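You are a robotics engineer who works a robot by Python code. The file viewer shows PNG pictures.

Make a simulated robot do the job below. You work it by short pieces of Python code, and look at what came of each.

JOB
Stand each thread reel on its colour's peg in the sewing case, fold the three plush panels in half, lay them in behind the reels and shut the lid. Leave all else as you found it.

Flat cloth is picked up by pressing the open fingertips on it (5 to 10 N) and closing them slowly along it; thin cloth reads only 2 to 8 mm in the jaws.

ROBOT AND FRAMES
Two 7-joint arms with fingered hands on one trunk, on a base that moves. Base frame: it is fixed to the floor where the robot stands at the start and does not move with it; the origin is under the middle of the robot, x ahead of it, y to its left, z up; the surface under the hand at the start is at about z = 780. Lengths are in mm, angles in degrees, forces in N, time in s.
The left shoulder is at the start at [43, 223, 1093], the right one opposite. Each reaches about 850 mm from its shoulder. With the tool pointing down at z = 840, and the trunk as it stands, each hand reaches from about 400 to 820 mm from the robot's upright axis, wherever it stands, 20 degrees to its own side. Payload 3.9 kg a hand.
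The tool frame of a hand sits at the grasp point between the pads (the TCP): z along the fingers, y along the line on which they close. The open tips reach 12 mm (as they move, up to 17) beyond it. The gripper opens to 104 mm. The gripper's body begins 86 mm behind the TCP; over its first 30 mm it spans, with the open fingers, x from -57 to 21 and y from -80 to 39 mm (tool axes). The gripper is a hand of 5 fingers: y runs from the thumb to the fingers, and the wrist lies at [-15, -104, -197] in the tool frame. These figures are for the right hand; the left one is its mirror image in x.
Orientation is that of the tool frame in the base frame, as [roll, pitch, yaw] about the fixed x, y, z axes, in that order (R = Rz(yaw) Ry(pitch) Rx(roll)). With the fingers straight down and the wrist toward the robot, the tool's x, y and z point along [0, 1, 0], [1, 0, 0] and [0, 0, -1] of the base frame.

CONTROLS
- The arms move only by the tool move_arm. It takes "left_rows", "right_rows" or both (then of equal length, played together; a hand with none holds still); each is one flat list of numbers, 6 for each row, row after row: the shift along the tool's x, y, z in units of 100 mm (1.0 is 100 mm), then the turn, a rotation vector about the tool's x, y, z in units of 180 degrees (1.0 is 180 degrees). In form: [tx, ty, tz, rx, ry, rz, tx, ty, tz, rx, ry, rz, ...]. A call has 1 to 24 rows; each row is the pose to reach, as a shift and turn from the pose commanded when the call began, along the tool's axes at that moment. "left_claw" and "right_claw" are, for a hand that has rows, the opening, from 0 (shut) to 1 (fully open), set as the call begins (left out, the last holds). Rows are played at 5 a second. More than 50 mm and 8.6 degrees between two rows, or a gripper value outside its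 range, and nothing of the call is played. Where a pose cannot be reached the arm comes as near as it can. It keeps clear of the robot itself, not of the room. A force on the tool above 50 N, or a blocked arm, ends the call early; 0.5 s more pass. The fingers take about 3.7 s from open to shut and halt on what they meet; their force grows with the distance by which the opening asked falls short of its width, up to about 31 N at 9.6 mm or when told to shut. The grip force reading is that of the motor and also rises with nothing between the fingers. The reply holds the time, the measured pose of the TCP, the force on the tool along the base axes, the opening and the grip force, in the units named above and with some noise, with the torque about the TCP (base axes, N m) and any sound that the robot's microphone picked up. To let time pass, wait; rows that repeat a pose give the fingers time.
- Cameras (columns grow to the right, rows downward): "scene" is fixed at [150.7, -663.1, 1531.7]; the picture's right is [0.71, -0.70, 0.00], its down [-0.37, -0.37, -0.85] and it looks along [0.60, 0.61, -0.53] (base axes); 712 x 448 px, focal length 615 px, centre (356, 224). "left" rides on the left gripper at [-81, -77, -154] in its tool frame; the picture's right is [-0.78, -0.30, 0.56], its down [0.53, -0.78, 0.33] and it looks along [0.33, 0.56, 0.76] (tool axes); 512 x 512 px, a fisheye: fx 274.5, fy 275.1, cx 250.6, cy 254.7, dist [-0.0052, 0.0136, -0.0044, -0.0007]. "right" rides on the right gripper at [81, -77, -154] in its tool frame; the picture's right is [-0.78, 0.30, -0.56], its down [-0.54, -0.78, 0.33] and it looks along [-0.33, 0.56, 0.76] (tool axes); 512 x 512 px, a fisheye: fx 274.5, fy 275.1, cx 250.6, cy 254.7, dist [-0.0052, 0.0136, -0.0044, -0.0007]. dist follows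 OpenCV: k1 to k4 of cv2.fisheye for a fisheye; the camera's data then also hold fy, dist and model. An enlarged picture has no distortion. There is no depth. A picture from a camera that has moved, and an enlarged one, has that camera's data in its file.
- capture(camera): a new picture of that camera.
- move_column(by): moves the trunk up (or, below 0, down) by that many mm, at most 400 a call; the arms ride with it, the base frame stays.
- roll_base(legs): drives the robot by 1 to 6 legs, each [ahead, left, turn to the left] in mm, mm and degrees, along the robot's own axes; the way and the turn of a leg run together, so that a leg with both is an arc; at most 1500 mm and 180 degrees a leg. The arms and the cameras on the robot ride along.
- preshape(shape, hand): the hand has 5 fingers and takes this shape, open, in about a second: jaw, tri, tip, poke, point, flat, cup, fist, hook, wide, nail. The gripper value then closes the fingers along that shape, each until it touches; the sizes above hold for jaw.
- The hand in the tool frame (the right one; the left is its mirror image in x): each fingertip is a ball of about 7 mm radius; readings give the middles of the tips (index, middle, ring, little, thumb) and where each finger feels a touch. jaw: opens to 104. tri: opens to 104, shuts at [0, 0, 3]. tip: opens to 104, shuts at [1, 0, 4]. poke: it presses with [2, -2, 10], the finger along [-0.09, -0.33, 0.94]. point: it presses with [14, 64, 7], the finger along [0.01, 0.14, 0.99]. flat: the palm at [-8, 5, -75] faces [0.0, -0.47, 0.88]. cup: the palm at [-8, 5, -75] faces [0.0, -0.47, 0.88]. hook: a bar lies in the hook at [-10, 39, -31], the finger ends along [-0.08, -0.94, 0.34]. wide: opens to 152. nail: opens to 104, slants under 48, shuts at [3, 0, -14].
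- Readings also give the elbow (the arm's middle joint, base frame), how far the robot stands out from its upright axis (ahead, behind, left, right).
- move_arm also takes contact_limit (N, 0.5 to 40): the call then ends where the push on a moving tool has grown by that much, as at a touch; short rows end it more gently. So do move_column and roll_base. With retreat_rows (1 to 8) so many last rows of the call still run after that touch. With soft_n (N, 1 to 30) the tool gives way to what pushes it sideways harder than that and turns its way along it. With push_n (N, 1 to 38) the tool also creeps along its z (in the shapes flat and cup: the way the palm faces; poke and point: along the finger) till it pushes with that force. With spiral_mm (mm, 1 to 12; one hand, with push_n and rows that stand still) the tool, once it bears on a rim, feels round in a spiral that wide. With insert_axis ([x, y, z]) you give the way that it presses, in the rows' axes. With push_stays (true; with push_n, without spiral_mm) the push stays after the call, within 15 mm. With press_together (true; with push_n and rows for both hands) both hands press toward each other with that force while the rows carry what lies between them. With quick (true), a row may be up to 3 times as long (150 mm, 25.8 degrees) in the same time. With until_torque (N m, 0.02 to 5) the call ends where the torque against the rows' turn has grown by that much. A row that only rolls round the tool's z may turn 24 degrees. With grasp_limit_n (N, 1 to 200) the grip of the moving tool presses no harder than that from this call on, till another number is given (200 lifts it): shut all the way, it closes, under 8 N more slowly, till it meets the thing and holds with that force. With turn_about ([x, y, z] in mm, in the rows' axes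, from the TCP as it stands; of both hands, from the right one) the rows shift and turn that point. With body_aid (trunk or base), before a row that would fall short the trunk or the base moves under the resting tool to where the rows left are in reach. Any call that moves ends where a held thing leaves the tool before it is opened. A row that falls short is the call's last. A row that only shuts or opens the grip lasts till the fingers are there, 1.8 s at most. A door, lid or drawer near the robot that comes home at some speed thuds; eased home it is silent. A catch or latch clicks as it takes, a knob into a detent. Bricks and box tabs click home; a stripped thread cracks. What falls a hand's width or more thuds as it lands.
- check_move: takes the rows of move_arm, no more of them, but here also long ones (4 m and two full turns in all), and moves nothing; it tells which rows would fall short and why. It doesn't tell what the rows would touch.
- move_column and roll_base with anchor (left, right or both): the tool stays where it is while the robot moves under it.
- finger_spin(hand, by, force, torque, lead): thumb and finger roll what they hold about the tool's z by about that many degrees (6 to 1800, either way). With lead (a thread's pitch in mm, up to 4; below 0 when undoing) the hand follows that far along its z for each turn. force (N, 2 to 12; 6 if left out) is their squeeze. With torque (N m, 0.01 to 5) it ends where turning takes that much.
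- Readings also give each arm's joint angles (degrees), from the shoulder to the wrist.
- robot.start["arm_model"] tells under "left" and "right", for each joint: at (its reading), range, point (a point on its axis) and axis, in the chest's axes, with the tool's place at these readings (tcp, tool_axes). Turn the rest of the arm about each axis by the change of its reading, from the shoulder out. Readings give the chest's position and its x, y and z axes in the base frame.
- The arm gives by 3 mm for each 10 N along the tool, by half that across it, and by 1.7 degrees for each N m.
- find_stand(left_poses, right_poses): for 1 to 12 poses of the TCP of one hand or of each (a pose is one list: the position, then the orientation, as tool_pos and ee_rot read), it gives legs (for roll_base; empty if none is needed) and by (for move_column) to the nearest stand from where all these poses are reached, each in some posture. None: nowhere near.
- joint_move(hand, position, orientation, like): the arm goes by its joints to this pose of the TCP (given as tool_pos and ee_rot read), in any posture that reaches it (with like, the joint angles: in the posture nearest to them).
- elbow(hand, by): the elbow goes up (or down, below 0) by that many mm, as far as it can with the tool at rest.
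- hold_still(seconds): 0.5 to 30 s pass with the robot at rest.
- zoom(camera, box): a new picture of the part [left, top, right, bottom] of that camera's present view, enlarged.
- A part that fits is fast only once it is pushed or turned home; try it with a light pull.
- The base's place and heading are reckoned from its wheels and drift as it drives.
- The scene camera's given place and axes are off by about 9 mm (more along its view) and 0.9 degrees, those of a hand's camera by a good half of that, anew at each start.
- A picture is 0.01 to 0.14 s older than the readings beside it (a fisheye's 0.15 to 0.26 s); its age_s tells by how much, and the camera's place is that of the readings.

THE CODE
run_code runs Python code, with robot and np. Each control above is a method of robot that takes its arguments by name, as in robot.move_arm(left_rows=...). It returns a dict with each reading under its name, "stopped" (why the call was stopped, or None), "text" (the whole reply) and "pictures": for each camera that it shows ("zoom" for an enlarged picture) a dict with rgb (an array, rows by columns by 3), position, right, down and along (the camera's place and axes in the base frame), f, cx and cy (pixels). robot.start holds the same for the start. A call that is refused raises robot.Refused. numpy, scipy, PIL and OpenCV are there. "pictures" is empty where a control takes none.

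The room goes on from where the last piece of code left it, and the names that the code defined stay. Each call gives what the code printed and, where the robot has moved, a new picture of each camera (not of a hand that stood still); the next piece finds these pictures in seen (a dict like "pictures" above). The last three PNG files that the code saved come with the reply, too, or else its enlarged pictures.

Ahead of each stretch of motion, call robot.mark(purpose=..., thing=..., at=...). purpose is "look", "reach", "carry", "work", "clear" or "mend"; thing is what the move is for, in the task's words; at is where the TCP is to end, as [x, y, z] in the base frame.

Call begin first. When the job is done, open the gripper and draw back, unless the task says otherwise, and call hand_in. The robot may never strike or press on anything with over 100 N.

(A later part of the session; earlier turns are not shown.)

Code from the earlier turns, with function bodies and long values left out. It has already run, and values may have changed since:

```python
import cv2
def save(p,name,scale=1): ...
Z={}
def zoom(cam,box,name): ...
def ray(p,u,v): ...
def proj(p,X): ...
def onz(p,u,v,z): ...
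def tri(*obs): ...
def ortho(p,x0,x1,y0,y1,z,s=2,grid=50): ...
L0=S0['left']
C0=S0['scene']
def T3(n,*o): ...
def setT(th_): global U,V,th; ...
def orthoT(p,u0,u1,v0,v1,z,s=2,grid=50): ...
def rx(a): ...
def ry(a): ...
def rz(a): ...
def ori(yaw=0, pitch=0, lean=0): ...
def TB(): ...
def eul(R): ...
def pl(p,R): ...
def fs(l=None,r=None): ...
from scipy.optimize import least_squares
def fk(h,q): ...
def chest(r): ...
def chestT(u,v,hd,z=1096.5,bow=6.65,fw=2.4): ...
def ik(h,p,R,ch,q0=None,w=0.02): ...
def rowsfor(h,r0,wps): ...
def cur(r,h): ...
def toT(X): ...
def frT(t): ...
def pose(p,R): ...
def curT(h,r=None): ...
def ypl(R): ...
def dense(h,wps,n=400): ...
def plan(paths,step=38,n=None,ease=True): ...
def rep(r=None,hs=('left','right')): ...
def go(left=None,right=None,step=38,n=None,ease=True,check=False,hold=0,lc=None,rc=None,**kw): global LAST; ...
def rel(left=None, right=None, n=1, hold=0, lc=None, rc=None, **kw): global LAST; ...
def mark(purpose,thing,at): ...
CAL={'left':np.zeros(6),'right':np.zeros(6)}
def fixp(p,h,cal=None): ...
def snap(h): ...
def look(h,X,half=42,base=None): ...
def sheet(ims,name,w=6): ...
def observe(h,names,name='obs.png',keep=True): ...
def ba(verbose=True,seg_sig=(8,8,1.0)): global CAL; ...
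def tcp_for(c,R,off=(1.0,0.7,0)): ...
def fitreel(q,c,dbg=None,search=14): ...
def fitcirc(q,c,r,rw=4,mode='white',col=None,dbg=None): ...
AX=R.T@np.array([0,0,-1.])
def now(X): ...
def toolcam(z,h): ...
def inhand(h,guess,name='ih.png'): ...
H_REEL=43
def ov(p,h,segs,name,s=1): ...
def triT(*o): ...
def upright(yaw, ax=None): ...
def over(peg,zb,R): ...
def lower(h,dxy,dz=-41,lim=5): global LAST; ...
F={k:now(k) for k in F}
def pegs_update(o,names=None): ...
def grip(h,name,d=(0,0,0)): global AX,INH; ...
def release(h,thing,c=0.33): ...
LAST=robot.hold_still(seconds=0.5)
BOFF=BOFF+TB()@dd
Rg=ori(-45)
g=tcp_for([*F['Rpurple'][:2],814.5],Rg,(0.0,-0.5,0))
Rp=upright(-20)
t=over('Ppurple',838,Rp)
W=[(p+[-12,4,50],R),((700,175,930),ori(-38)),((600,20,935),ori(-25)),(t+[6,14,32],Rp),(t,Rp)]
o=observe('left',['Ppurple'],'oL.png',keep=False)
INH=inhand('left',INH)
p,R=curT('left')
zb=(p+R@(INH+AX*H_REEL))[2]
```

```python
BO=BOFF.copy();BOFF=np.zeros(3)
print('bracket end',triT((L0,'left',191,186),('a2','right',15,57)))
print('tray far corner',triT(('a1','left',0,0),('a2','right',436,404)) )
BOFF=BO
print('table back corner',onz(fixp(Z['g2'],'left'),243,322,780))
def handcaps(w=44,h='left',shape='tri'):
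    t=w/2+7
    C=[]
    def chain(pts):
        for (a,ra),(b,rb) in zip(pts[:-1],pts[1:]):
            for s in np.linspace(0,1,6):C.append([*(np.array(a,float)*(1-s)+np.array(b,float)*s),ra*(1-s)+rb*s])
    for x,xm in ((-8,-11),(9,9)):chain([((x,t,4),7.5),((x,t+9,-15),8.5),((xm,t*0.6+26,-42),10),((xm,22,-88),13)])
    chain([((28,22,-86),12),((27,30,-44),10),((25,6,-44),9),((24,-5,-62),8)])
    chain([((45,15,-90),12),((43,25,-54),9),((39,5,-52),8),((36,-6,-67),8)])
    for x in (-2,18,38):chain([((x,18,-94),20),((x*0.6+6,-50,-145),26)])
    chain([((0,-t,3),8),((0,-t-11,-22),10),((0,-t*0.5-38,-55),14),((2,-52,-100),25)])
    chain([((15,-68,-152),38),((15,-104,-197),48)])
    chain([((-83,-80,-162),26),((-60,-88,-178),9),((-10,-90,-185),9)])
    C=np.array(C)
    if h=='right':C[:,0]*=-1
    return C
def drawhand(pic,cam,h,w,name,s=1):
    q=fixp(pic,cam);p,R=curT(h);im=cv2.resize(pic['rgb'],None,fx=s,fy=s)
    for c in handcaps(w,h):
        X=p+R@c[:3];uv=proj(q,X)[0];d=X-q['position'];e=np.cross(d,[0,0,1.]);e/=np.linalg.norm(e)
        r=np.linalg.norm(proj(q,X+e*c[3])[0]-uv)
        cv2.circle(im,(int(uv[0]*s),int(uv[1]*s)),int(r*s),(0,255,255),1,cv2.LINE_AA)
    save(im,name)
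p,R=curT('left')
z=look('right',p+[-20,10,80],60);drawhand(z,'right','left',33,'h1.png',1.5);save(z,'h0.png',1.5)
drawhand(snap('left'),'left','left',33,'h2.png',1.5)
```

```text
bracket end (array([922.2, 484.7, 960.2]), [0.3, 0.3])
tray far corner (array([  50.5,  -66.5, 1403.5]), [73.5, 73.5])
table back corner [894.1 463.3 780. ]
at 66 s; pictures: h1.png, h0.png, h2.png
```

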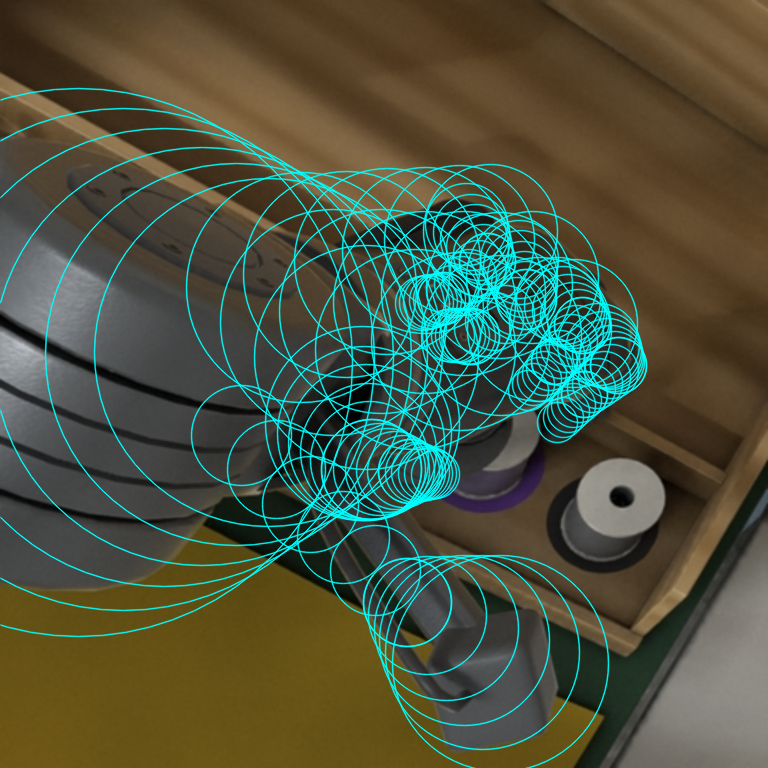

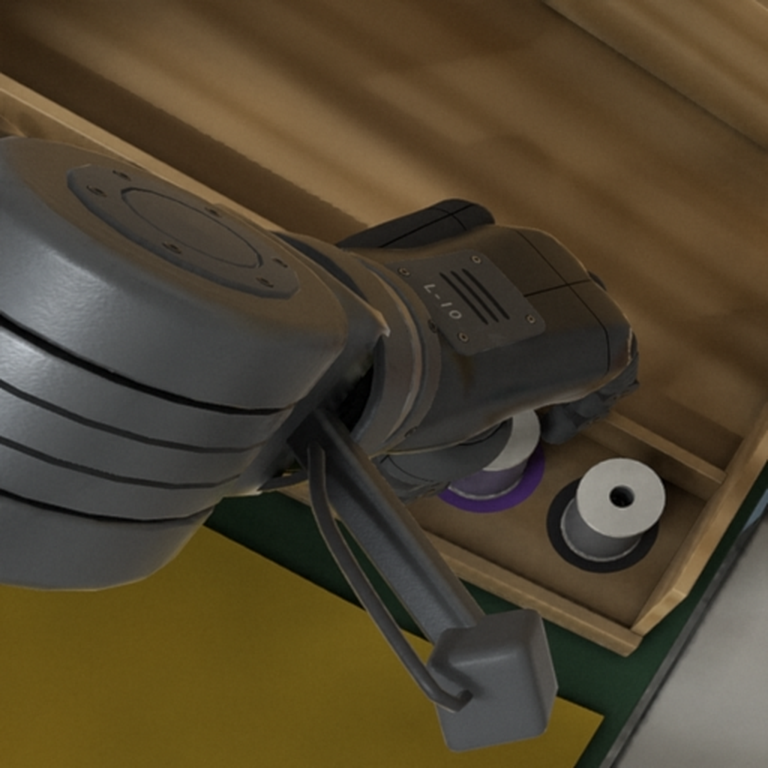

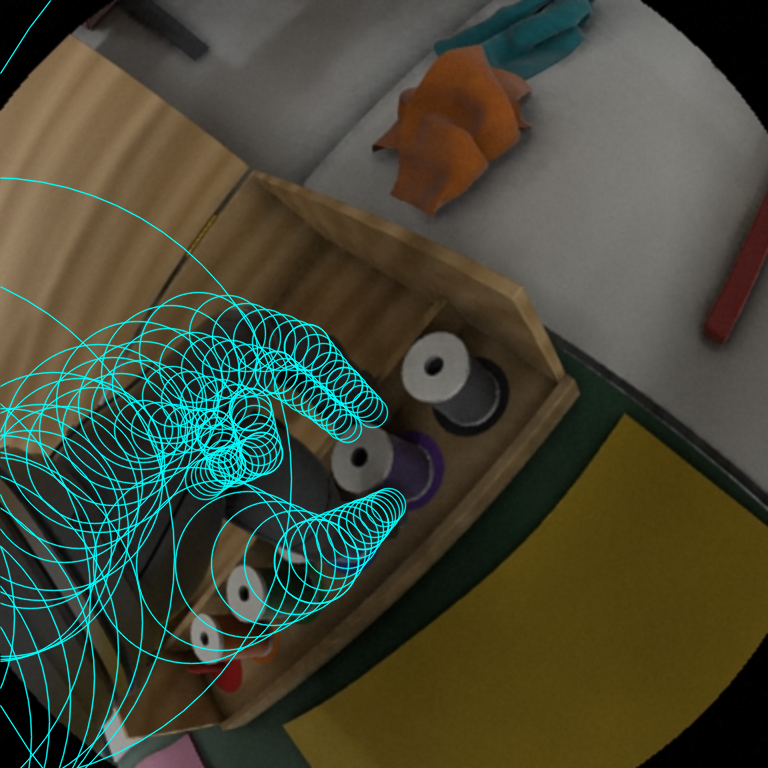

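```python
def boxd(X,lo,hi):
    d=np.maximum(np.maximum(np.array(lo)-X,X-np.array(hi)),0);return np.linalg.norm(d,axis=1)
def lidd(X,ang=94.5):
    a=np.radians(ang);e=np.array([-np.cos(a),0,np.sin(a)]);n=np.array([np.sin(a),0,np.cos(a)])
    Y=X-np.array([772.,0,880]);L=np.stack([Y@e,Y[:,1],Y@n],1)
    return np.minimum(boxd(L,[0,-218,-2],[268,118,6]),boxd(L,[260,-218,-78],[268,118,6]))
def clear(p,R,w=44,h='left',walls=False):
    C=handcaps(w,h);X=p+C[:,:3]@R.T;r=C[:,3]
    d={'lid':(lidd(X)-r).min(),'wall':(915-X[:,0]-r).min(),'table':(X[:,2]-r-784).min()}
    if walls:
        d['L']=(boxd(X,[507,111,780],[772,118,880])-r).min();d['R']=(boxd(X,[512,-216,780],[776,-209,880])-r).min();d['B']=(boxd(X,[764,-216,780],[776,118,880])-r).min();d['div']=(boxd(X,[574,-210,780],[584,111,825])-r).min()
    else:d['case']=(boxd(X,[503,-216,780],[772,118,880])-r).min()
    return {k:round(float(v)) for k,v in d.items()}
def chT():
    cp,cR=chest(LAST);return toT(cp),TB().T@cR
q0=np.array([84.9,16.9,-80.2,48.7,87.6,-51.7,-17.3])
for yaw in (-20,-30,-40,-50):
  for lean,pit in ((0,0),(10,0),(15,0),(20,0),(15,8),(25,0),(20,10)):
    R=rx(-lean)@ry(-pit)@ori(yaw);p=np.array([833,101.5,814.])
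    q,e,pts=ik('left',p,R,chT(),q0)
    ax=R.T@[0,0,-1]
    print(yaw,lean,pit,clear(p,R),'ik',round(e,1),q.round(0),'tilt x,y',np.degrees(np.arcsin(ax[:2])).round(0))
```

```text
-20 0 0 {'lid': -20, 'wall': 28, 'table': 18, 'case': -4} ik 0.0 [ 88.  -3. -88.  29.  74. -48.  16.] tilt x,y [0. 0.]
-20 10 0 {'lid': -4, 'wall': 28, 'table': 17, 'case': 1} ik 0.0 [ 85.   3. -83.  35.  78. -43.  16.] tilt x,y [ 9. -3.]
-20 15 0 {'lid': 3, 'wall': 28, 'table': 17, 'case': 5} ik 0.0 [ 84.   5. -81.  37.  81. -41.  14.] tilt x,y [14. -5.]
-20 20 0 {'lid': 9, 'wall': 28, 'table': 16, 'case': 8} ik 0.0 [ 82.   7. -78.  38.  84. -38.  11.] tilt x,y [19. -7.]
-20 15 8 {'lid': 0, 'wall': 34, 'table': 13, 'case': 0} ik 0.0 [ 79.  10. -77.  50.  60. -37.  29.] tilt x,y [ 11. -12.]
-20 25 0 {'lid': 14, 'wall': 28, 'table': 15, 'case': 10} ik 0.0 [ 80.   8. -76.  38.  89. -36.   7.] tilt x,y [23. -8.]
-20 20 10 {'lid': 6, 'wall': 36, 'table': 11, 'case': 1} ik 0.0 [ 76.  12. -72.  53.  56. -34.  30.] tilt x,y [ 15. -16.]
-30 0 0 {'lid': -11, 'wall': 27, 'table': 18, 'case': 2} ik 0.0 [ 87.  -4. -84.  23.  82. -47.  -4.] tilt x,y [0. 0.]
-30 10 0 {'lid': 5, 'wall': 27, 'table': 17, 'case': 9} ik 0.0 [ 85.   2. -79.  30.  87. -43.  -5.] tilt x,y [ 9. -5.]
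-30 15 0 {'lid': 12, 'wall': 27, 'table': 15, 'case': 14} ik 0.0 [ 83.   4. -76.  31.  90. -42.  -8.] tilt x,y [13. -7.]
-30 20 0 {'lid': 17, 'wall': 27, 'table': 14, 'case': 16} ik 0.0 [ 81.   5. -73.  32.  94. -40. -12.] tilt x,y [ 17. -10.]
-30 15 8 {'lid': 8, 'wall': 36, 'table': 12, 'case': 9} ik 0.0 [ 81.  10. -79.  46.  76. -33.   8.] tilt x,y [  9. -14.]
-30 25 0 {'lid': 23, 'wall': 27, 'table': 13, 'case': 17} ik 0.0 [ 79.   6. -69.  31.  98. -39. -16.] tilt x,y [ 21. -12.]
-30 20 10 {'lid': 14, 'wall': 38, 'table': 10, 'case': 10} ik 0.0 [ 78.  12. -76.  49.  76. -29.   8.] tilt x,y [ 12. -18.]
-40 0 0 {'lid': -2, 'wall': 24, 'table': 18, 'case': 10} ik 2.3 [ 88. -10. -77.   8.  91. -50. -29.] tilt x,y [0. 0.]
-40 10 0 {'lid': 13, 'wall': 24, 'table': 16, 'case': 18} ik 0.1 [ 85.  -3. -72.  16.  96. -47. -30.] tilt x,y [ 8. -6.]
-40 15 0 {'lid': 20, 'wall': 24, 'table': 14, 'case': 22} ik 0.0 [ 83.  -1. -68.  18.  99. -46. -33.] tilt x,y [ 11. -10.]
-40 20 0 {'lid': 26, 'wall': 24, 'table': 13, 'case': 23} ik 0.1 [ 81.  -0. -64.  19. 103. -46. -37.] tilt x,y [ 15. -13.]
-40 15 8 {'lid': 12, 'wall': 34, 'table': 11, 'case': 17} ik 0.0 [ 80.   9. -75.  40.  90. -35. -17.] tilt x,y [  6. -16.]
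-40 25 0 {'lid': 31, 'wall': 24, 'table': 11, 'case': 24} ik 0.1 [ 80.   0. -60.  17. 106. -46. -42.] tilt x,y [ 19. -16.]
-40 20 10 {'lid': 15, 'wall': 36, 'table': 9, 'case': 18} ik 0.0 [ 77.  11. -72.  44.  92. -31. -20.] tilt x,y [  9. -20.]
-50 0 0 {'lid': 6, 'wall': 21, 'table': 18, 'case': 19} ik 12.0 [ 88.  -9. -74.   7.  96. -53. -43.] tilt x,y [0. 0.]
-50 10 0 {'lid': 21, 'wall': 21, 'table': 15, 'case': 27} ik 9.0 [ 86.  -6. -67.   7. 102. -52. -50.] tilt x,y [ 6. -8.]
-50 15 0 {'lid': 27, 'wall': 21, 'table': 13, 'case': 30} ik 8.6 [ 85.  -5. -63.   7. 106. -52. -53.] tilt x,y [ 10. -11.]
-50 20 0 {'lid': 33, 'wall': 21, 'table': 12, 'case': 30} ik 9.0 [ 83.  -4. -60.   7. 109. -52. -57.] tilt x,y [ 13. -15.]
-50 15 8 {'lid': 14, 'wall': 32, 'table': 11, 'case': 25} ik 0.0 [ 79.   5. -67.  31.  99. -41. -41.] tilt x,y [  4. -17.]
-50 25 0 {'lid': 38, 'wall': 21, 'table': 10, 'case': 31} ik 10.1 [ 82.  -3. -57.   7. 112. -53. -60.] tilt x,y [ 16. -19.]
-50 20 10 {'lid': 17, 'wall': 34, 'table': 9, 'case': 25} ik 0.0 [ 76.   7. -64.  35. 101. -38. -44.] tilt x,y [  5. -22.]
at 66 s; pictures: none, as the robot has not moved
```

```python
Rr=rx(-16)@ori(-30)
cg=np.array([833,101.5,810.])       # where the fingertip centres should meet the reel's axis
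gr=cg-Rr@np.array([0,-0.5,4])
p,R=curT('left')
W=[(p+[0,0,14],R),(p+[0,0,48],R),((620,90,930),ori(-25)),((745,195,910),rx(-12)@ori(-30)),(gr+[-12,45,58],Rr),(gr+[0,7,28],Rr)]
for pp,RR in plan({'left':W+[(gr,Rr)]})['left']:print(pp,clear(pp,RR,walls=True))
go(left=W+[(gr,Rr)],check=True)
```

```text
[ 545.9 -126.5  855.6] {'lid': 171, 'wall': 315, 'table': 60, 'L': 196, 'R': 50, 'B': 165, 'div': 19}
[ 546.1 -125.6  885. ] {'lid': 173, 'wall': 315, 'table': 89, 'L': 202, 'R': 57, 'B': 170, 'div': 48}
[ 550.2 -109.4  898.4] {'lid': 170, 'wall': 311, 'table': 103, 'L': 191, 'R': 75, 'B': 169, 'div': 62}
[558.7 -77.7 909.5] {'lid': 163, 'wall': 303, 'table': 114, 'L': 167, 'R': 108, 'B': 164, 'div': 73}
[570.7 -36.4 918.2] {'lid': 152, 'wall': 291, 'table': 123, 'L': 133, 'R': 150, 'B': 155, 'div': 82}
[585.2   8.7 924.5] {'lid': 138, 'wall': 276, 'table': 129, 'L': 92, 'R': 195, 'B': 144, 'div': 90}
[601.3  51.7 928.5] {'lid': 122, 'wall': 260, 'table': 133, 'L': 58, 'R': 238, 'B': 131, 'div': 92}
[618.   86.7 930. ] {'lid': 106, 'wall': 244, 'table': 134, 'L': 41, 'R': 272, 'B': 117, 'div': 94}
[638.1 116.1 929. ] {'lid': 86, 'wall': 224, 'table': 133, 'L': 38, 'R': 300, 'B': 98, 'div': 98}
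[665.  147.1 925.7] {'lid': 62, 'wall': 197, 'table': 129, 'L': 37, 'R': 330, 'B': 77, 'div': 113}
[695.6 174.2 920.6] {'lid': 48, 'wall': 166, 'table': 124, 'L': 45, 'R': 357, 'B': 63, 'div': 139}
[726.8 191.6 914.3] {'lid': 44, 'wall': 134, 'table': 117, 'L': 55, 'R': 373, 'B': 57, 'div': 164}
[756.5 193.4 906.7] {'lid': 44, 'wall': 104, 'table': 109, 'L': 53, 'R': 374, 'B': 53, 'div': 183}
[789.8 177.7 893.8] {'lid': 42, 'wall': 71, 'table': 95, 'L': 49, 'R': 359, 'B': 46, 'div': 199}
[816.7 154.2 877.1] {'lid': 44, 'wall': 44, 'table': 78, 'L': 45, 'R': 340, 'B': 44, 'div': 210}
[829.8 126.  858.1] {'lid': 28, 'wall': 31, 'table': 59, 'L': 30, 'R': 315, 'B': 27, 'div': 208}
[833.4 105.3 831.1] {'lid': 16, 'wall': 27, 'table': 32, 'L': 17, 'R': 295, 'B': 15, 'div': 194}
[833.4 102.4 813.9] {'lid': 14, 'wall': 27, 'table': 15, 'L': 15, 'R': 293, 'B': 12, 'div': 181}
18 rows; every row is in reach
left fingertips at the last pose, as now bent (base frame): [[821.0, -223.0, 817.0], [834.0, -213.0, 813.0], [835.0, -165.0, 868.0], [844.0, -154.0, 871.0], [797.0, -180.0, 809.0]]
at 66 s; pictures: scene
```

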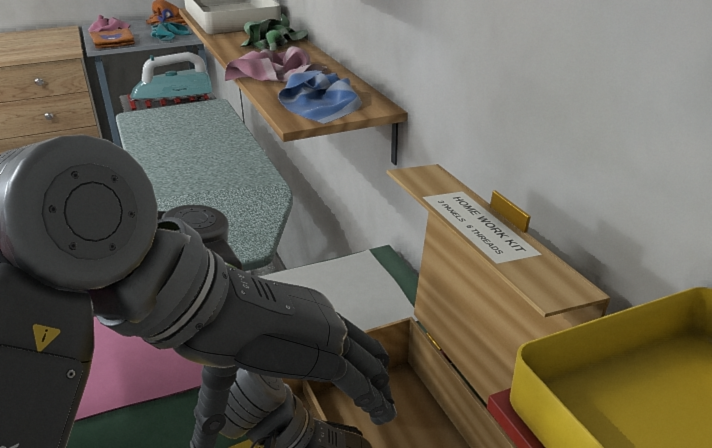

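```python
cg=np.array([833,101.5,807.]);gr=cg-Rr@np.array([0,-0.5,4])
mark('reach','red thread reel',gr)
W=[(p+[0,0,14],R),(p+[0,0,48],R),((620,90,930),ori(-25)),((745,195,910),rx(-12)@ori(-30)),(gr+[-12,45,62],Rr),(gr+[0,7,33],Rr)]
go(left=W,lc=0.46,hold=1)
o=observe('left',['Rred'],'oL.png',keep=False)
if np.linalg.norm(o['Rred']-F['Rred'])<3 and not LAST['stopped']:
    gr=gr+(o['Rred']-F['Rred']);F['Rred']=o['Rred']
    go(left=[(gr,Rr)],step=10,contact_limit=3)
    save(look('left',F['Rred'],70),'g1.png')
```

```text
t 70.0 stopped: None base [136.6, 60.7, -20.1] chest [140.9, 57.5, 1097.0]
  left [834.  110.2 845.2] [-31.    7.8  13.6] w 47.5 grip 0.2 F(T) [-0.5  0.  -0.2] q [83.4, 6.6, -69.6, 36.3, 84.1, -46.3, -4.7] elb [ 473.   350.5 1026. ]
   ["left joints allow a turn about the tool's z of: [10.0, -70.0]"]
Rred [819.1 108.5 823.3] r 15.65 inl 0.32
at 70 s; pictures: scene, left, oL.png
```

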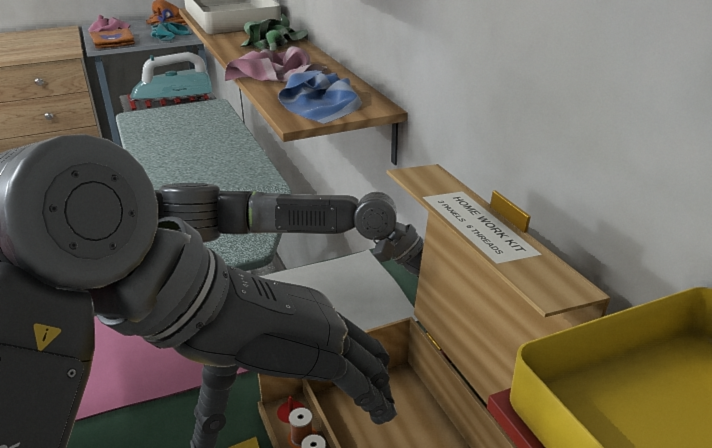

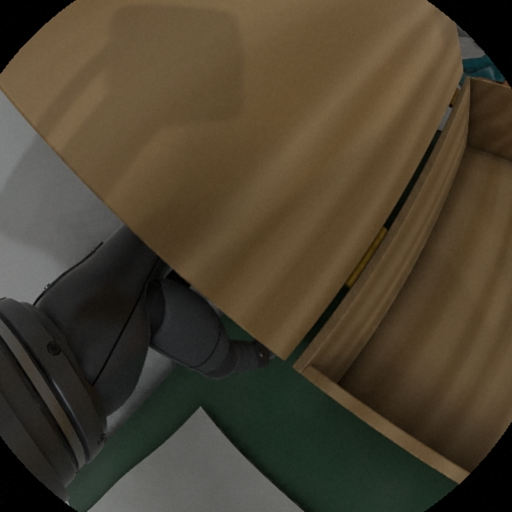

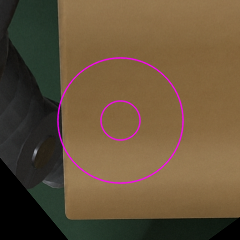

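```python
go(left=[(gr,Rr)],step=10,contact_limit=3)
if not LAST['stopped']:
    grip('left','Rred')
```

```text
t 71.9 stopped: None base [136.6, 60.7, -20.1] chest [140.9, 57.2, 1097.0]
  left [834.  102.  810.9] [-31.1   8.1  14. ] w 47.5 grip 0.1 F(T) [-0.6 -0.1  0. ] q [80.5, 3.8, -68.1, 31.6, 84.5, -43.2, -9.1] elb [ 470.2  335.6 1010. ]
   ["left joints allow a turn about the tool's z of: [0.0, -60.0]"]
t 74.6 stopped: None base [136.6, 60.7, -20.1] chest [140.9, 57.2, 1097.0]
  left [834.  101.8 811.1] [-31.1   8.2  14. ] w 25.7 grip 8.6 F(T) [-0.5  0.   0. ] q [80.5, 3.8, -68.1, 31.6, 84.5, -43.2, -9.0] elb [ 470.2  335.6 1010. ]
   ["left joints allow a turn about the tool's z of: [0.0, -60.0]"]
[[-8.5, 19.4, 3.4], [8.8, 19.2, 3.4], [25.1, -5.3, -64.9], [37.1, -5.3, -69.8], [-0.2, -21.7, 3.5]]
at 75 s; pictures: scene, left
```

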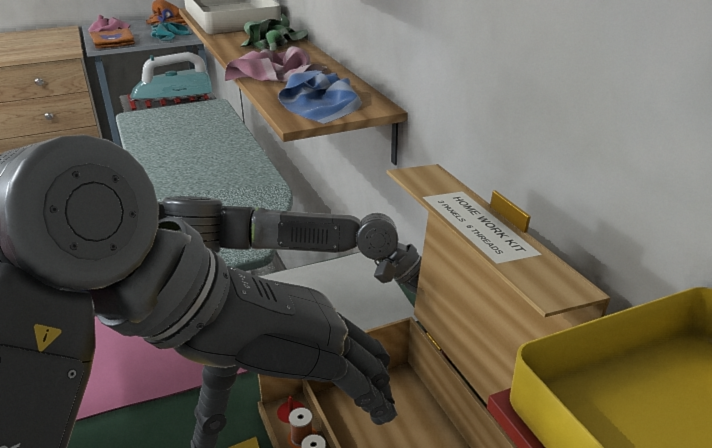

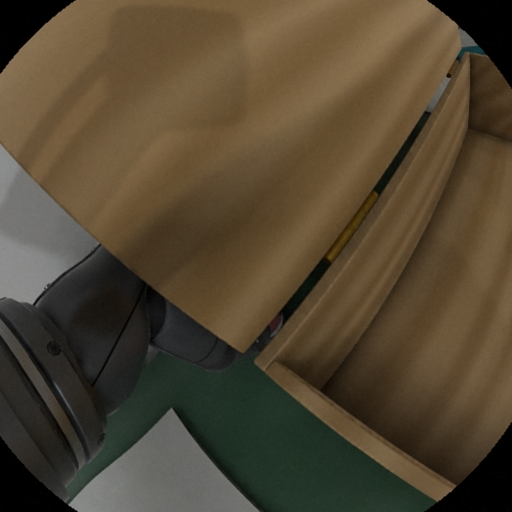

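```python
p,R=curT('left');PG=p.copy();RG=R.copy()
spot=np.array([640,180,0.])
tgt=p+np.r_[spot[:2]-F['Rred'][:2],0]
mark('carry','red thread reel',tgt)
W=[(p+[-1,8,12],R),(p+[-12,50,24],R),(p+[-70,80,26],R),(tgt+[0,0,12],R)]
print([clear(a,b,w=26,walls=True) for a,b in plan({'left':W},step=30)['left']][:5])
go(left=W,step=30,hold=1)
p,R=curT('left');top=p+R@INH
z=look('left',top-[0,0,15],55);q=fixp(z,'left');dbg=[]
c,r,inl=fitreel(q,top,dbg,8);print('top',top,'seen',c,r,inl)
im=z['rgb'].copy();a=np.linspace(0,6.283,60)
for L in (0,H_REEL):
    for uv in proj(q,c+[0,0,-L]+16*np.stack([np.cos(a),np.sin(a),0*a],1)):cv2.circle(im,tuple(int(round(x)) for x in uv),1,(255,0,255),-1)
save(im,'ih.png')
```

```text
[{'lid': 21, 'wall': 27, 'table': 26, 'L': 23, 'R': 303, 'B': 20, 'div': 189}, {'lid': 43, 'wall': 33, 'table': 35, 'L': 39, 'R': 329, 'B': 37, 'div': 196}, {'lid': 53, 'wall': 45, 'table': 38, 'L': 49, 'R': 347, 'B': 47, 'div': 196}, {'lid': 47, 'wall': 70, 'table': 39, 'L': 44, 'R': 360, 'B': 41, 'div': 189}, {'lid': 39, 'wall': 98, 'table': 39, 'L': 39, 'R': 365, 'B': 39, 'div': 169}]
t 77.1 stopped: None base [136.6, 60.7, -20.1] chest [140.2, 58.5, 1097.8]
  left [640.4 180.2 821.9] [-30.9   8.4  13.8] w 24.8 grip 8.0 F(T) [-0.3  0.2 -0.3] q [72.4, 44.1, -76.6, 104.8, 57.6, -45.4, 39.5] elb [381.6 546.9 996. ]
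   ["left joints allow a turn about the tool's z of: [180.0, -150.0]"]
top [639.3 179.9 834.1] seen [640.6 179.1 834.1] 16.149359612569402 1.0073529411764706
at 77 s; pictures: scene, left, ih.png
```

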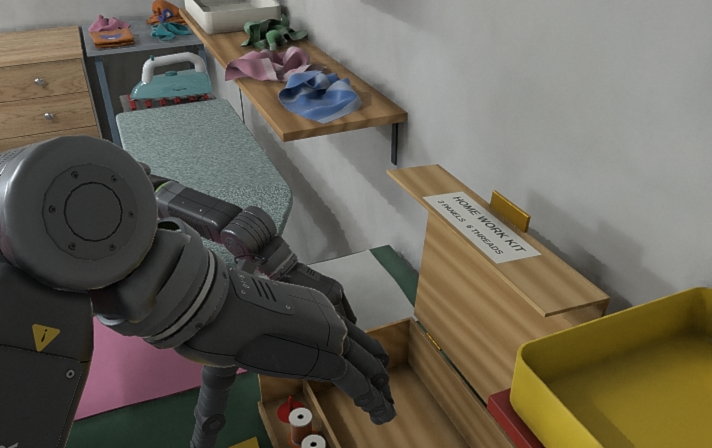

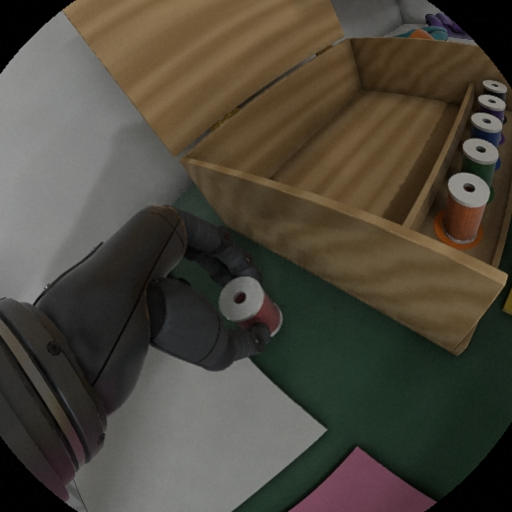

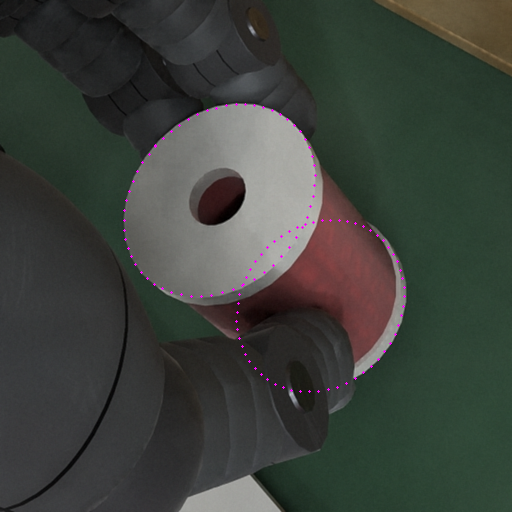

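```python
rel(left=[0,0,-13],n=3,contact_limit=2.5)
p,R=curT('left');mark('clear','red thread reel',[660,400,900])
rel(left=[0,0,0.5],n=1,hold=3,lc=0.47)
F['Rred']=np.array([640,179,823.3])
o=observe('left',['Rred'],'oL.png',keep=False);F['Rred']=o['Rred']
# calibrate the scene camera on points known from the start
BO=BOFF.copy();BOFF=np.zeros(3)
known=[('a3',151,53,[717.8,115.4,1154]),('a3',240,42,[796,114.9,1147.1]),('a3',417,303,[716.5,-217.2,1152.9]),('a3',530,275,[794.7,-217.9,1145.8]),('b3',381,297,[544,80.9,797.5]),('b3',427,403,[543.8,28.9,797.5]),('b3',241,96,[507.5,116.5,880]),('a3',165,42,[922,484.7,960]),('a3',157,180,[894,461,780])]
def rs(x):return np.r_[np.concatenate([(proj(fixp(Z[a],'scene',x),X)[0]-[u,v])/Z[a]['f']*800 for a,u,v,X in known]),x[:3]/9,x[3:]/0.9]
s=least_squares(rs,np.zeros(6),loss='soft_l1');CAL['scene']=s.x;print(s.x,s.fun)
X,e=triT((C0,'scene',407,113),(L0,'left',168.5,154));print('shelf back right',X,e)
qs=fixp(C0,'scene');print('shelf front right',onz(qs,283,134,X[2]),onz(qs,284,141,X[2]-16))
print('board',triT((C0,'scene',235,270),('z3','right',100,68)),triT((C0,'scene',271,256),('z3','right',180,70)))
for uv in [(235,270),(271,256),(292,200),(160,228)]:print(onz(qs,*uv,850),onz(qs,*uv,780))
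BOFF=BO
```

```text
t 78.6 stopped: stopped in row 3 (left hand): the force on the tool changed by as much as was asked; the commanded pose now lies on the row's line, as far along as the tool got base [136.6, 60.7, -20.1] chest [140.0, 58.6, 1097.8]
  left [640.4 179.7 810.7] [-31.    8.3  13.8] w 24.3 grip 7.7 F(T) [-0.4  0.3  1.2] q [71.2, 43.8, -76.9, 103.9, 56.7, -44.4, 39.3] elb [381.3 544.7 991. ]
   ["left joints allow a turn about the tool's z of: [180.0, -150.0]", "stopped in row 3 (left hand): the force on the tool changed by as much as was asked; the commanded pose now lies on the row's line, as far along as the tool got"]
t 80.6 stopped: None base [136.6, 60.7, -20.1] chest [140.1, 58.5, 1097.8]
  left [640.6 179.7 810.4] [-31.    8.4  13.8] w 48.6 grip 0.1 F(T) [-0.4  0.   0.1] q [71.1, 43.8, -76.9, 103.9, 56.6, -44.3, 39.3] elb [380.4 544.3 991. ]
   ["left joints allow a turn about the tool's z of: [180.0, -150.0]"]
Rred [640.7 178.  823.3] r 16.0 inl 1.01
[ 5.9 -1.4 12.6  0.4 -0.8  0.2] [ 0.7 -0.6 -1.3  0.2  0.7 -0.6 -0.8  1.   0.5 -0.   0.5 -0.1 -0.8  0.3  2.2 -0.1 -2.7  0.1  0.7 -0.2  1.4  0.5 -0.9  0.2]
shelf back right [ 915.2  431.9 1093.6] [0.0, 0.0]
shelf front right [ 667.   434.2 1093.6] [ 669.3  439.3 1077.6]
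board (array([571.6, 575.4, 729. ]), [2.2, 2.2]) (array([644.9, 535.3, 767. ]), [5.5, 5.5])
[544.5 405.4 850. ] [561.1 505.4 780. ]
[620.3 422.7 850. ] [644.9 524.4 780. ]
[729.2 620.7 850. ] [764.9 743.  780. ]
[436.9 620.7 850. ] [442.4 742.9 780. ]
at 81 s; pictures: scene, left, oL.png
```

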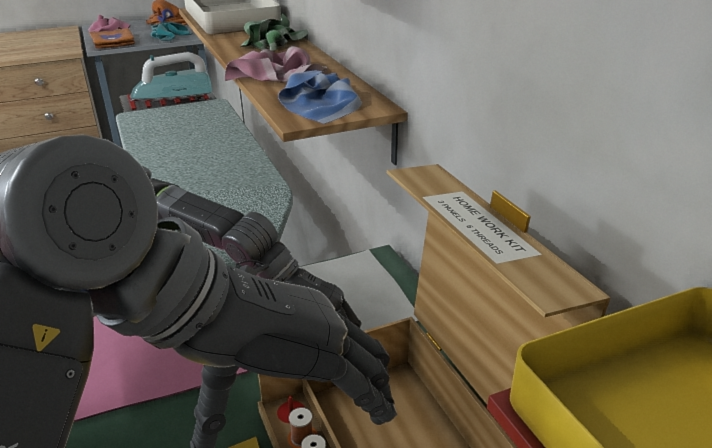

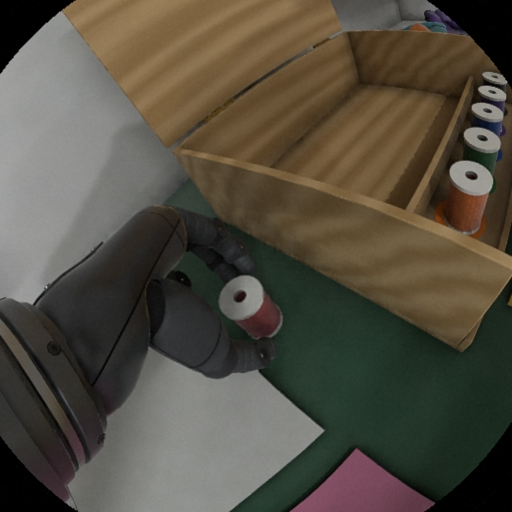

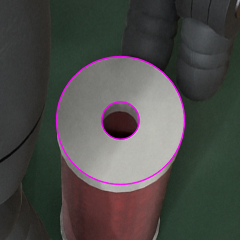

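```python
mark('reach','red thread reel',[641,178,815])
LAST=robot.preshape(shape='tri',hand='right')
p,R=curT('left');Rg=ori(20);g=tcp_for([*F['Rred'][:2],814.5],Rg,(0,-0.5,0))
WL=[(p+[-2,10,35],R),((640,300,885),ori(-22,3,6)),((640,400,885),ori(-12)),((640,420,885),ori(-10))]
WR=[((480,-190,1120),ori(4)),((560,0,1010),ori(12)),(g+[-8,-18,125],Rg),(g+[0,0,60],Rg)]
go(left=WL,right=WR,check=True)
print(clear(g,Rg,46,'right',True))
pp=plan({'left':WL,'right':WR})
def hh(pl_,wl=44,wr=44):
    out=[]
    for (a,A),(b,B) in zip(pl_['left'],pl_['right']):
        C=handcaps(wl,'left');D=handcaps(wr,'right');X=a+C[:,:3]@A.T;Y=b+D[:,:3]@B.T
        out.append(round(float((np.linalg.norm(X[:,None]-Y[None],axis=2)-C[:,3:4]-D[None,:,3]).min())))
    return out
print(hh(pp));print([min(clear(a,b,46,'right',True).values()) for a,b in pp['right']])
```

```text
17 rows; every row is in reach
left fingertips at the last pose, as now bent (base frame): [[765.0, 142.0, 881.0], [774.0, 158.0, 881.0], [749.0, 191.0, 941.0], [753.0, 203.0, 947.0], [714.0, 183.0, 882.0]]
right fingertips at the last pose, as now bent (base frame): [[717.0, -53.0, 873.0], [718.0, -70.0, 872.0], [650.0, -85.0, 926.0], [649.0, -96.0, 932.0], [599.0, -60.0, 874.0]]
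{'lid': 85, 'wall': 219, 'table': 19, 'L': 16, 'R': 314, 'B': 80, 'div': 47}
[434, 398, 366, 334, 307, 285, 257, 232, 208, 184, 159, 134, 112, 93, 80, 71, 72]
[209, 194, 181, 169, 159, 150, 142, 130, 119, 110, 100, 87, 75, 63, 51, 40, 39]
at 82 s; pictures: scene
```

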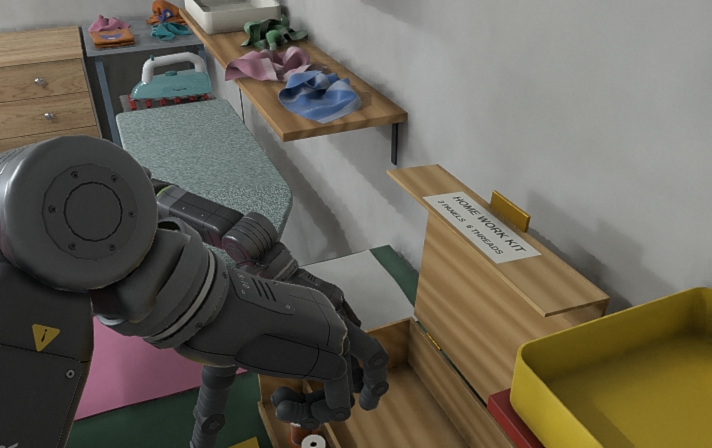

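```python
go(left=WL,right=WR,rc=0.46,hold=1,step=40)
o=observe('right',['Rred','Pred'],'oR.png',keep=False)
print(F['Rred'],F['Pred'])
p,R=curT('right')
if np.linalg.norm(o['Rred']-F['Rred'])<5:
    g=tcp_for([*o['Rred'][:2],814.5],Rg,(0,-0.5,0))
    go(right=[(g,Rg)],step=25,hold=1)
    o=observe('right',['Rred'],'oR2.png',keep=False)
    p,R=curT('right');print('off',R.T@(o['Rred']-p))
```

```text
t 86.1 stopped: None base [136.6, 60.7, -20.1] chest [142.0, 61.0, 1098.6]
  left [639.5 420.1 884.9] [-10.1   0.1   0.2] w 48.6 grip 0.1 F(T) [ 0.1 -0.2 -0.2] q [81.0, 67.7, -73.0, 108.0, 65.8, -62.3, 33.5] elb [ 291.3  628.5 1063. ]
  right [640.2 179.4 876. ] [20.2  0.   0.1] w 47.5 grip 0.1 F(T) [ 0.2 -0.  -0.1] q [108.5, 10.4, -108.3, 93.2, 64.0, -58.4, 74.8] elb [ 470.8 -154.2 1157. ]
   ["left joints allow a turn about the tool's z of: [180.0, -150.0]", "right joints allow a turn about the tool's z of: [100.0, -120.0]"]
Rred [641.9 177.9 823.3] r 16.1 inl 1.01
Pred [547.4  68.7 797.5] r 21.93 inl 0.22
[640.7 178.  823.3] [544.2  80.8 797.5]
t 87.5 stopped: None base [136.6, 60.7, -20.1] chest [142.1, 60.9, 1098.0]
  right [642.4 177.4 814.7] [20.2  0.   0.1] w 47.5 grip 0.0 F(T) [ 0.3 -0.2  0.4] q [102.5, 9.3, -112.1, 91.2, 56.5, -55.0, 78.6] elb [ 477.2 -148.6 1121. ]
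   ["right joints allow a turn about the tool's z of: [100.0, -120.0]"]
Rred [642.1 178.7 823.3] r 15.98 inl 1.01
off [ 1.4  0.2 -8.6]
at 88 s; pictures: scene, right, left, oR.png, oR2.png
```

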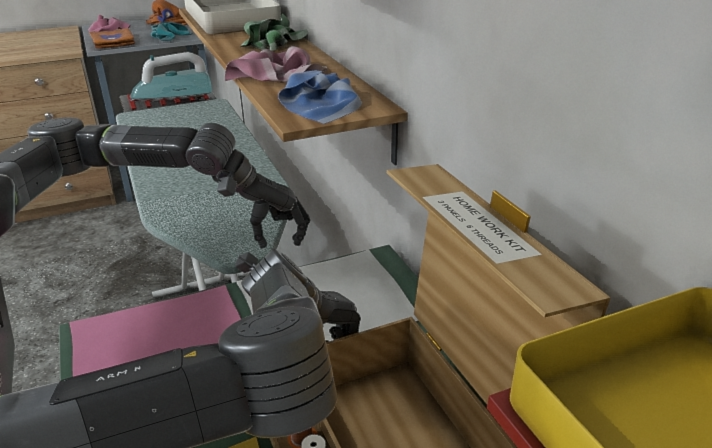

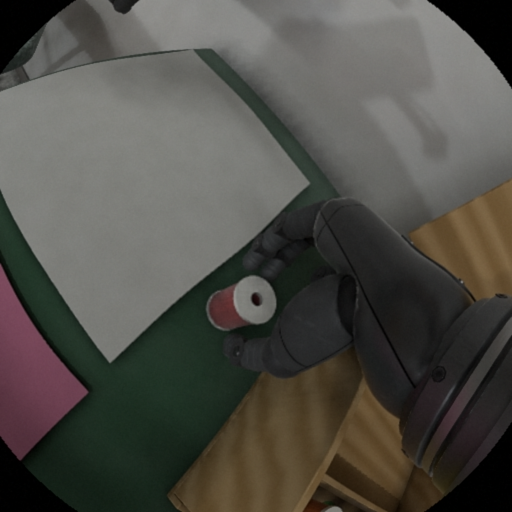

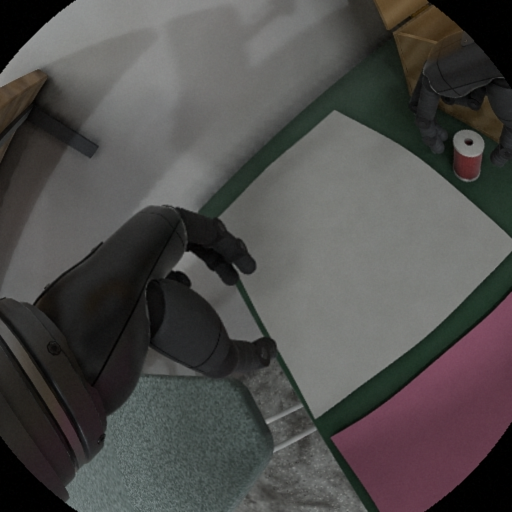

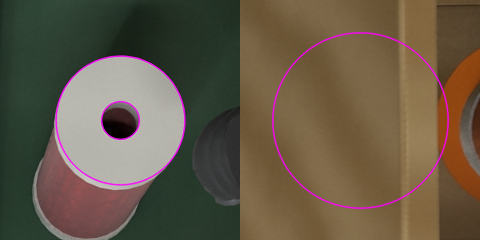

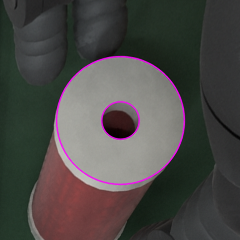

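```python
F['Rred']=o['Rred']
grip('right','Rred')
assert 18<LAST['right_width']<34
p,R=curT('right');Rp=upright(5);t=over('Pred',840,Rp)+[0.8,0,0]
mark('carry','red thread reel',t-[0,0,40])
W=[(p+[-2,2,55],R),((615,165,925),ori(16)),((565,95,928),ori(8)),(t+[2,-3,28],Rp),(t,Rp)]
for a,b in plan({'right':W},step=32)['right']:
    bt=a+b@(INH+AX*H_REEL);print(a,min(clear(a,b,26,'right',True).values()),round(boxd(bt[None],[507,111,780],[772,118,880])[0]-16))
go(right=W,step=32,hold=1)
o=observe('right',['Pred'],'oR.png',keep=False)
INH=inhand('right',INH)
p,R=curT('right');print('bottom',p+R@(INH+AX*H_REEL),'peg',F['Pred'])
```

```text
t 90.3 stopped: None base [136.6, 60.7, -20.1] chest [142.2, 60.9, 1098.0]
  right [642.3 177.9 814.8] [20.2  0.   0.1] w 22.4 grip 8.4 F(T) [ 0.1 -0.3  0.8] q [102.5, 9.2, -112.1, 91.2, 56.5, -55.0, 78.7] elb [ 477.2 -148.6 1121. ]
   ["right joints allow a turn about the tool's z of: [100.0, -120.0]"]
[[8.8, 16.4, 5.0], [-7.4, 17.5, 3.5], [-25.5, -6.7, -64.8], [-37.1, -7.1, -69.6], [0.8, -21.8, 2.5]]
in hand [ 0.7 -0.4 -8.5] r 16.04 1.0
[642.1 179.2 833.2] 19 46
[640.8 179.9 862.4] 36 46
[635.  177.5 893.6] 46 44
[620.6 168.9 921.4] 51 36
[605.4 154.5 926.2] 45 23
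[587.5 127.7 927.4] 36 1
[569.6 100.8 928. ] 36 0
[552.7  81.5 916.1] 30 13
[546.1  77.6 888.7] 17 17
[545.5  80.1 874.5] 13 14
t 92.8 stopped: None base [136.6, 60.7, -20.1] chest [141.7, 60.6, 1097.7]
  right [545.1  80.7 874. ] [ 4.7  0.2 -0.1] w 23.2 grip 8.4 F(T) [ 0.3 -0.2 -0.1] q [113.0, 23.9, -111.3, 123.4, 56.2, -74.5, 103.3] elb [ 447.9 -230.1 1174. ]
   ["right joints allow a turn about the tool's z of: [90.0, -60.0]"]
Pred [546.2  81.4 797.5] r 22.08 inl 0.4
in hand [ 2.8 -0.5 -8.5] r 16.07 0.96
bottom [544.5  83.5 839.5] peg [544.2  80.8 797.5]
at 93 s; pictures: scene, right, oR.png, ih.png
```

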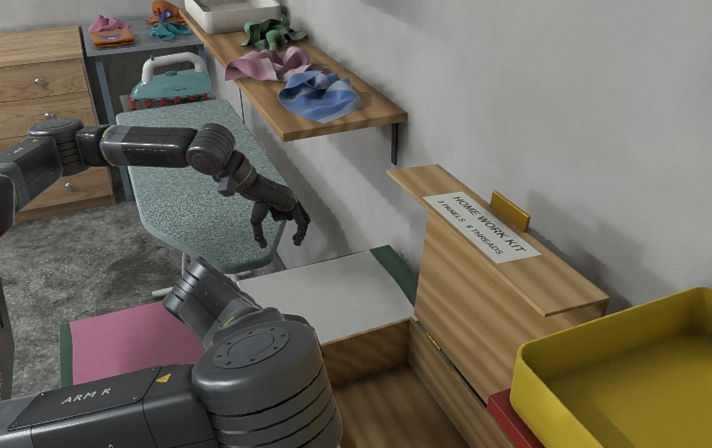

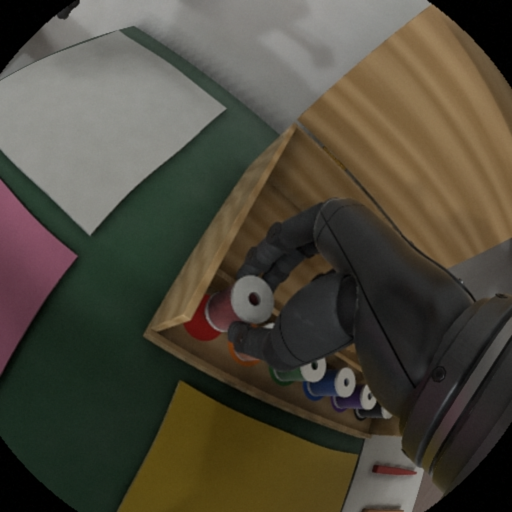

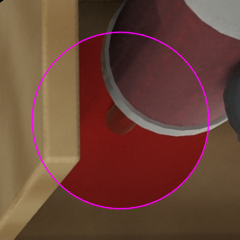

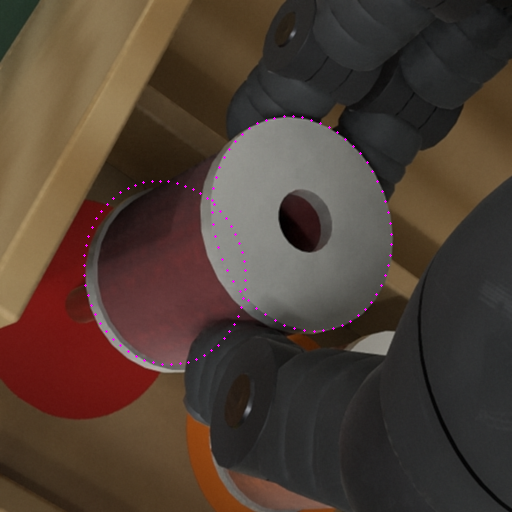

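```python
lower('right',[2.2,-1.3],dz=-42.5)
p,R=curT('right');zb=(p+R@(INH+AX*H_REEL))[2]
if zb<800.5:
    release('right','red thread reel')
    save(look('right',p+[0,-40,0],110),'ih.png')
# the white panel from the left hand's camera
b=snap('left');z=robot.zoom(camera='left',box=[200,90,512,440])['pictures']['zoom']
save(ortho(fixp(b,'left'),500,900,150,520,784,2.5,50),'o1.png')
```

```text
t 95.1 stopped: None base [136.6, 60.7, -20.1] chest [141.6, 60.5, 1097.4]
  right [547.4  79.3 832.4] [ 4.7  0.1 -0.1] w 23.2 grip 8.2 F(T) [-0.2 -0.6  2.2] q [108.4, 22.9, -115.0, 121.8, 49.6, -73.0, 105.9] elb [ 455.6 -225.  1149. ]
   ["right joints allow a turn about the tool's z of: [90.0, -50.0]"]
bottom [546.8  82.2 797.9]
t 96.1 stopped: None base [136.6, 60.7, -20.1] chest [141.9, 60.5, 1097.3]
  right [545.5  79.1 833.3] [ 4.7  0.  -0. ] w 32.4 grip 0.1 F(T) [ 0.3 -0.2  0. ] q [108.5, 22.9, -114.8, 122.3, 49.8, -73.3, 106.1] elb [ 455.6 -225.  1149. ]
   ["right joints allow a turn about the tool's z of: [90.0, -50.0]"]
at 96 s; pictures: scene, right, ih.png, o1.png
```

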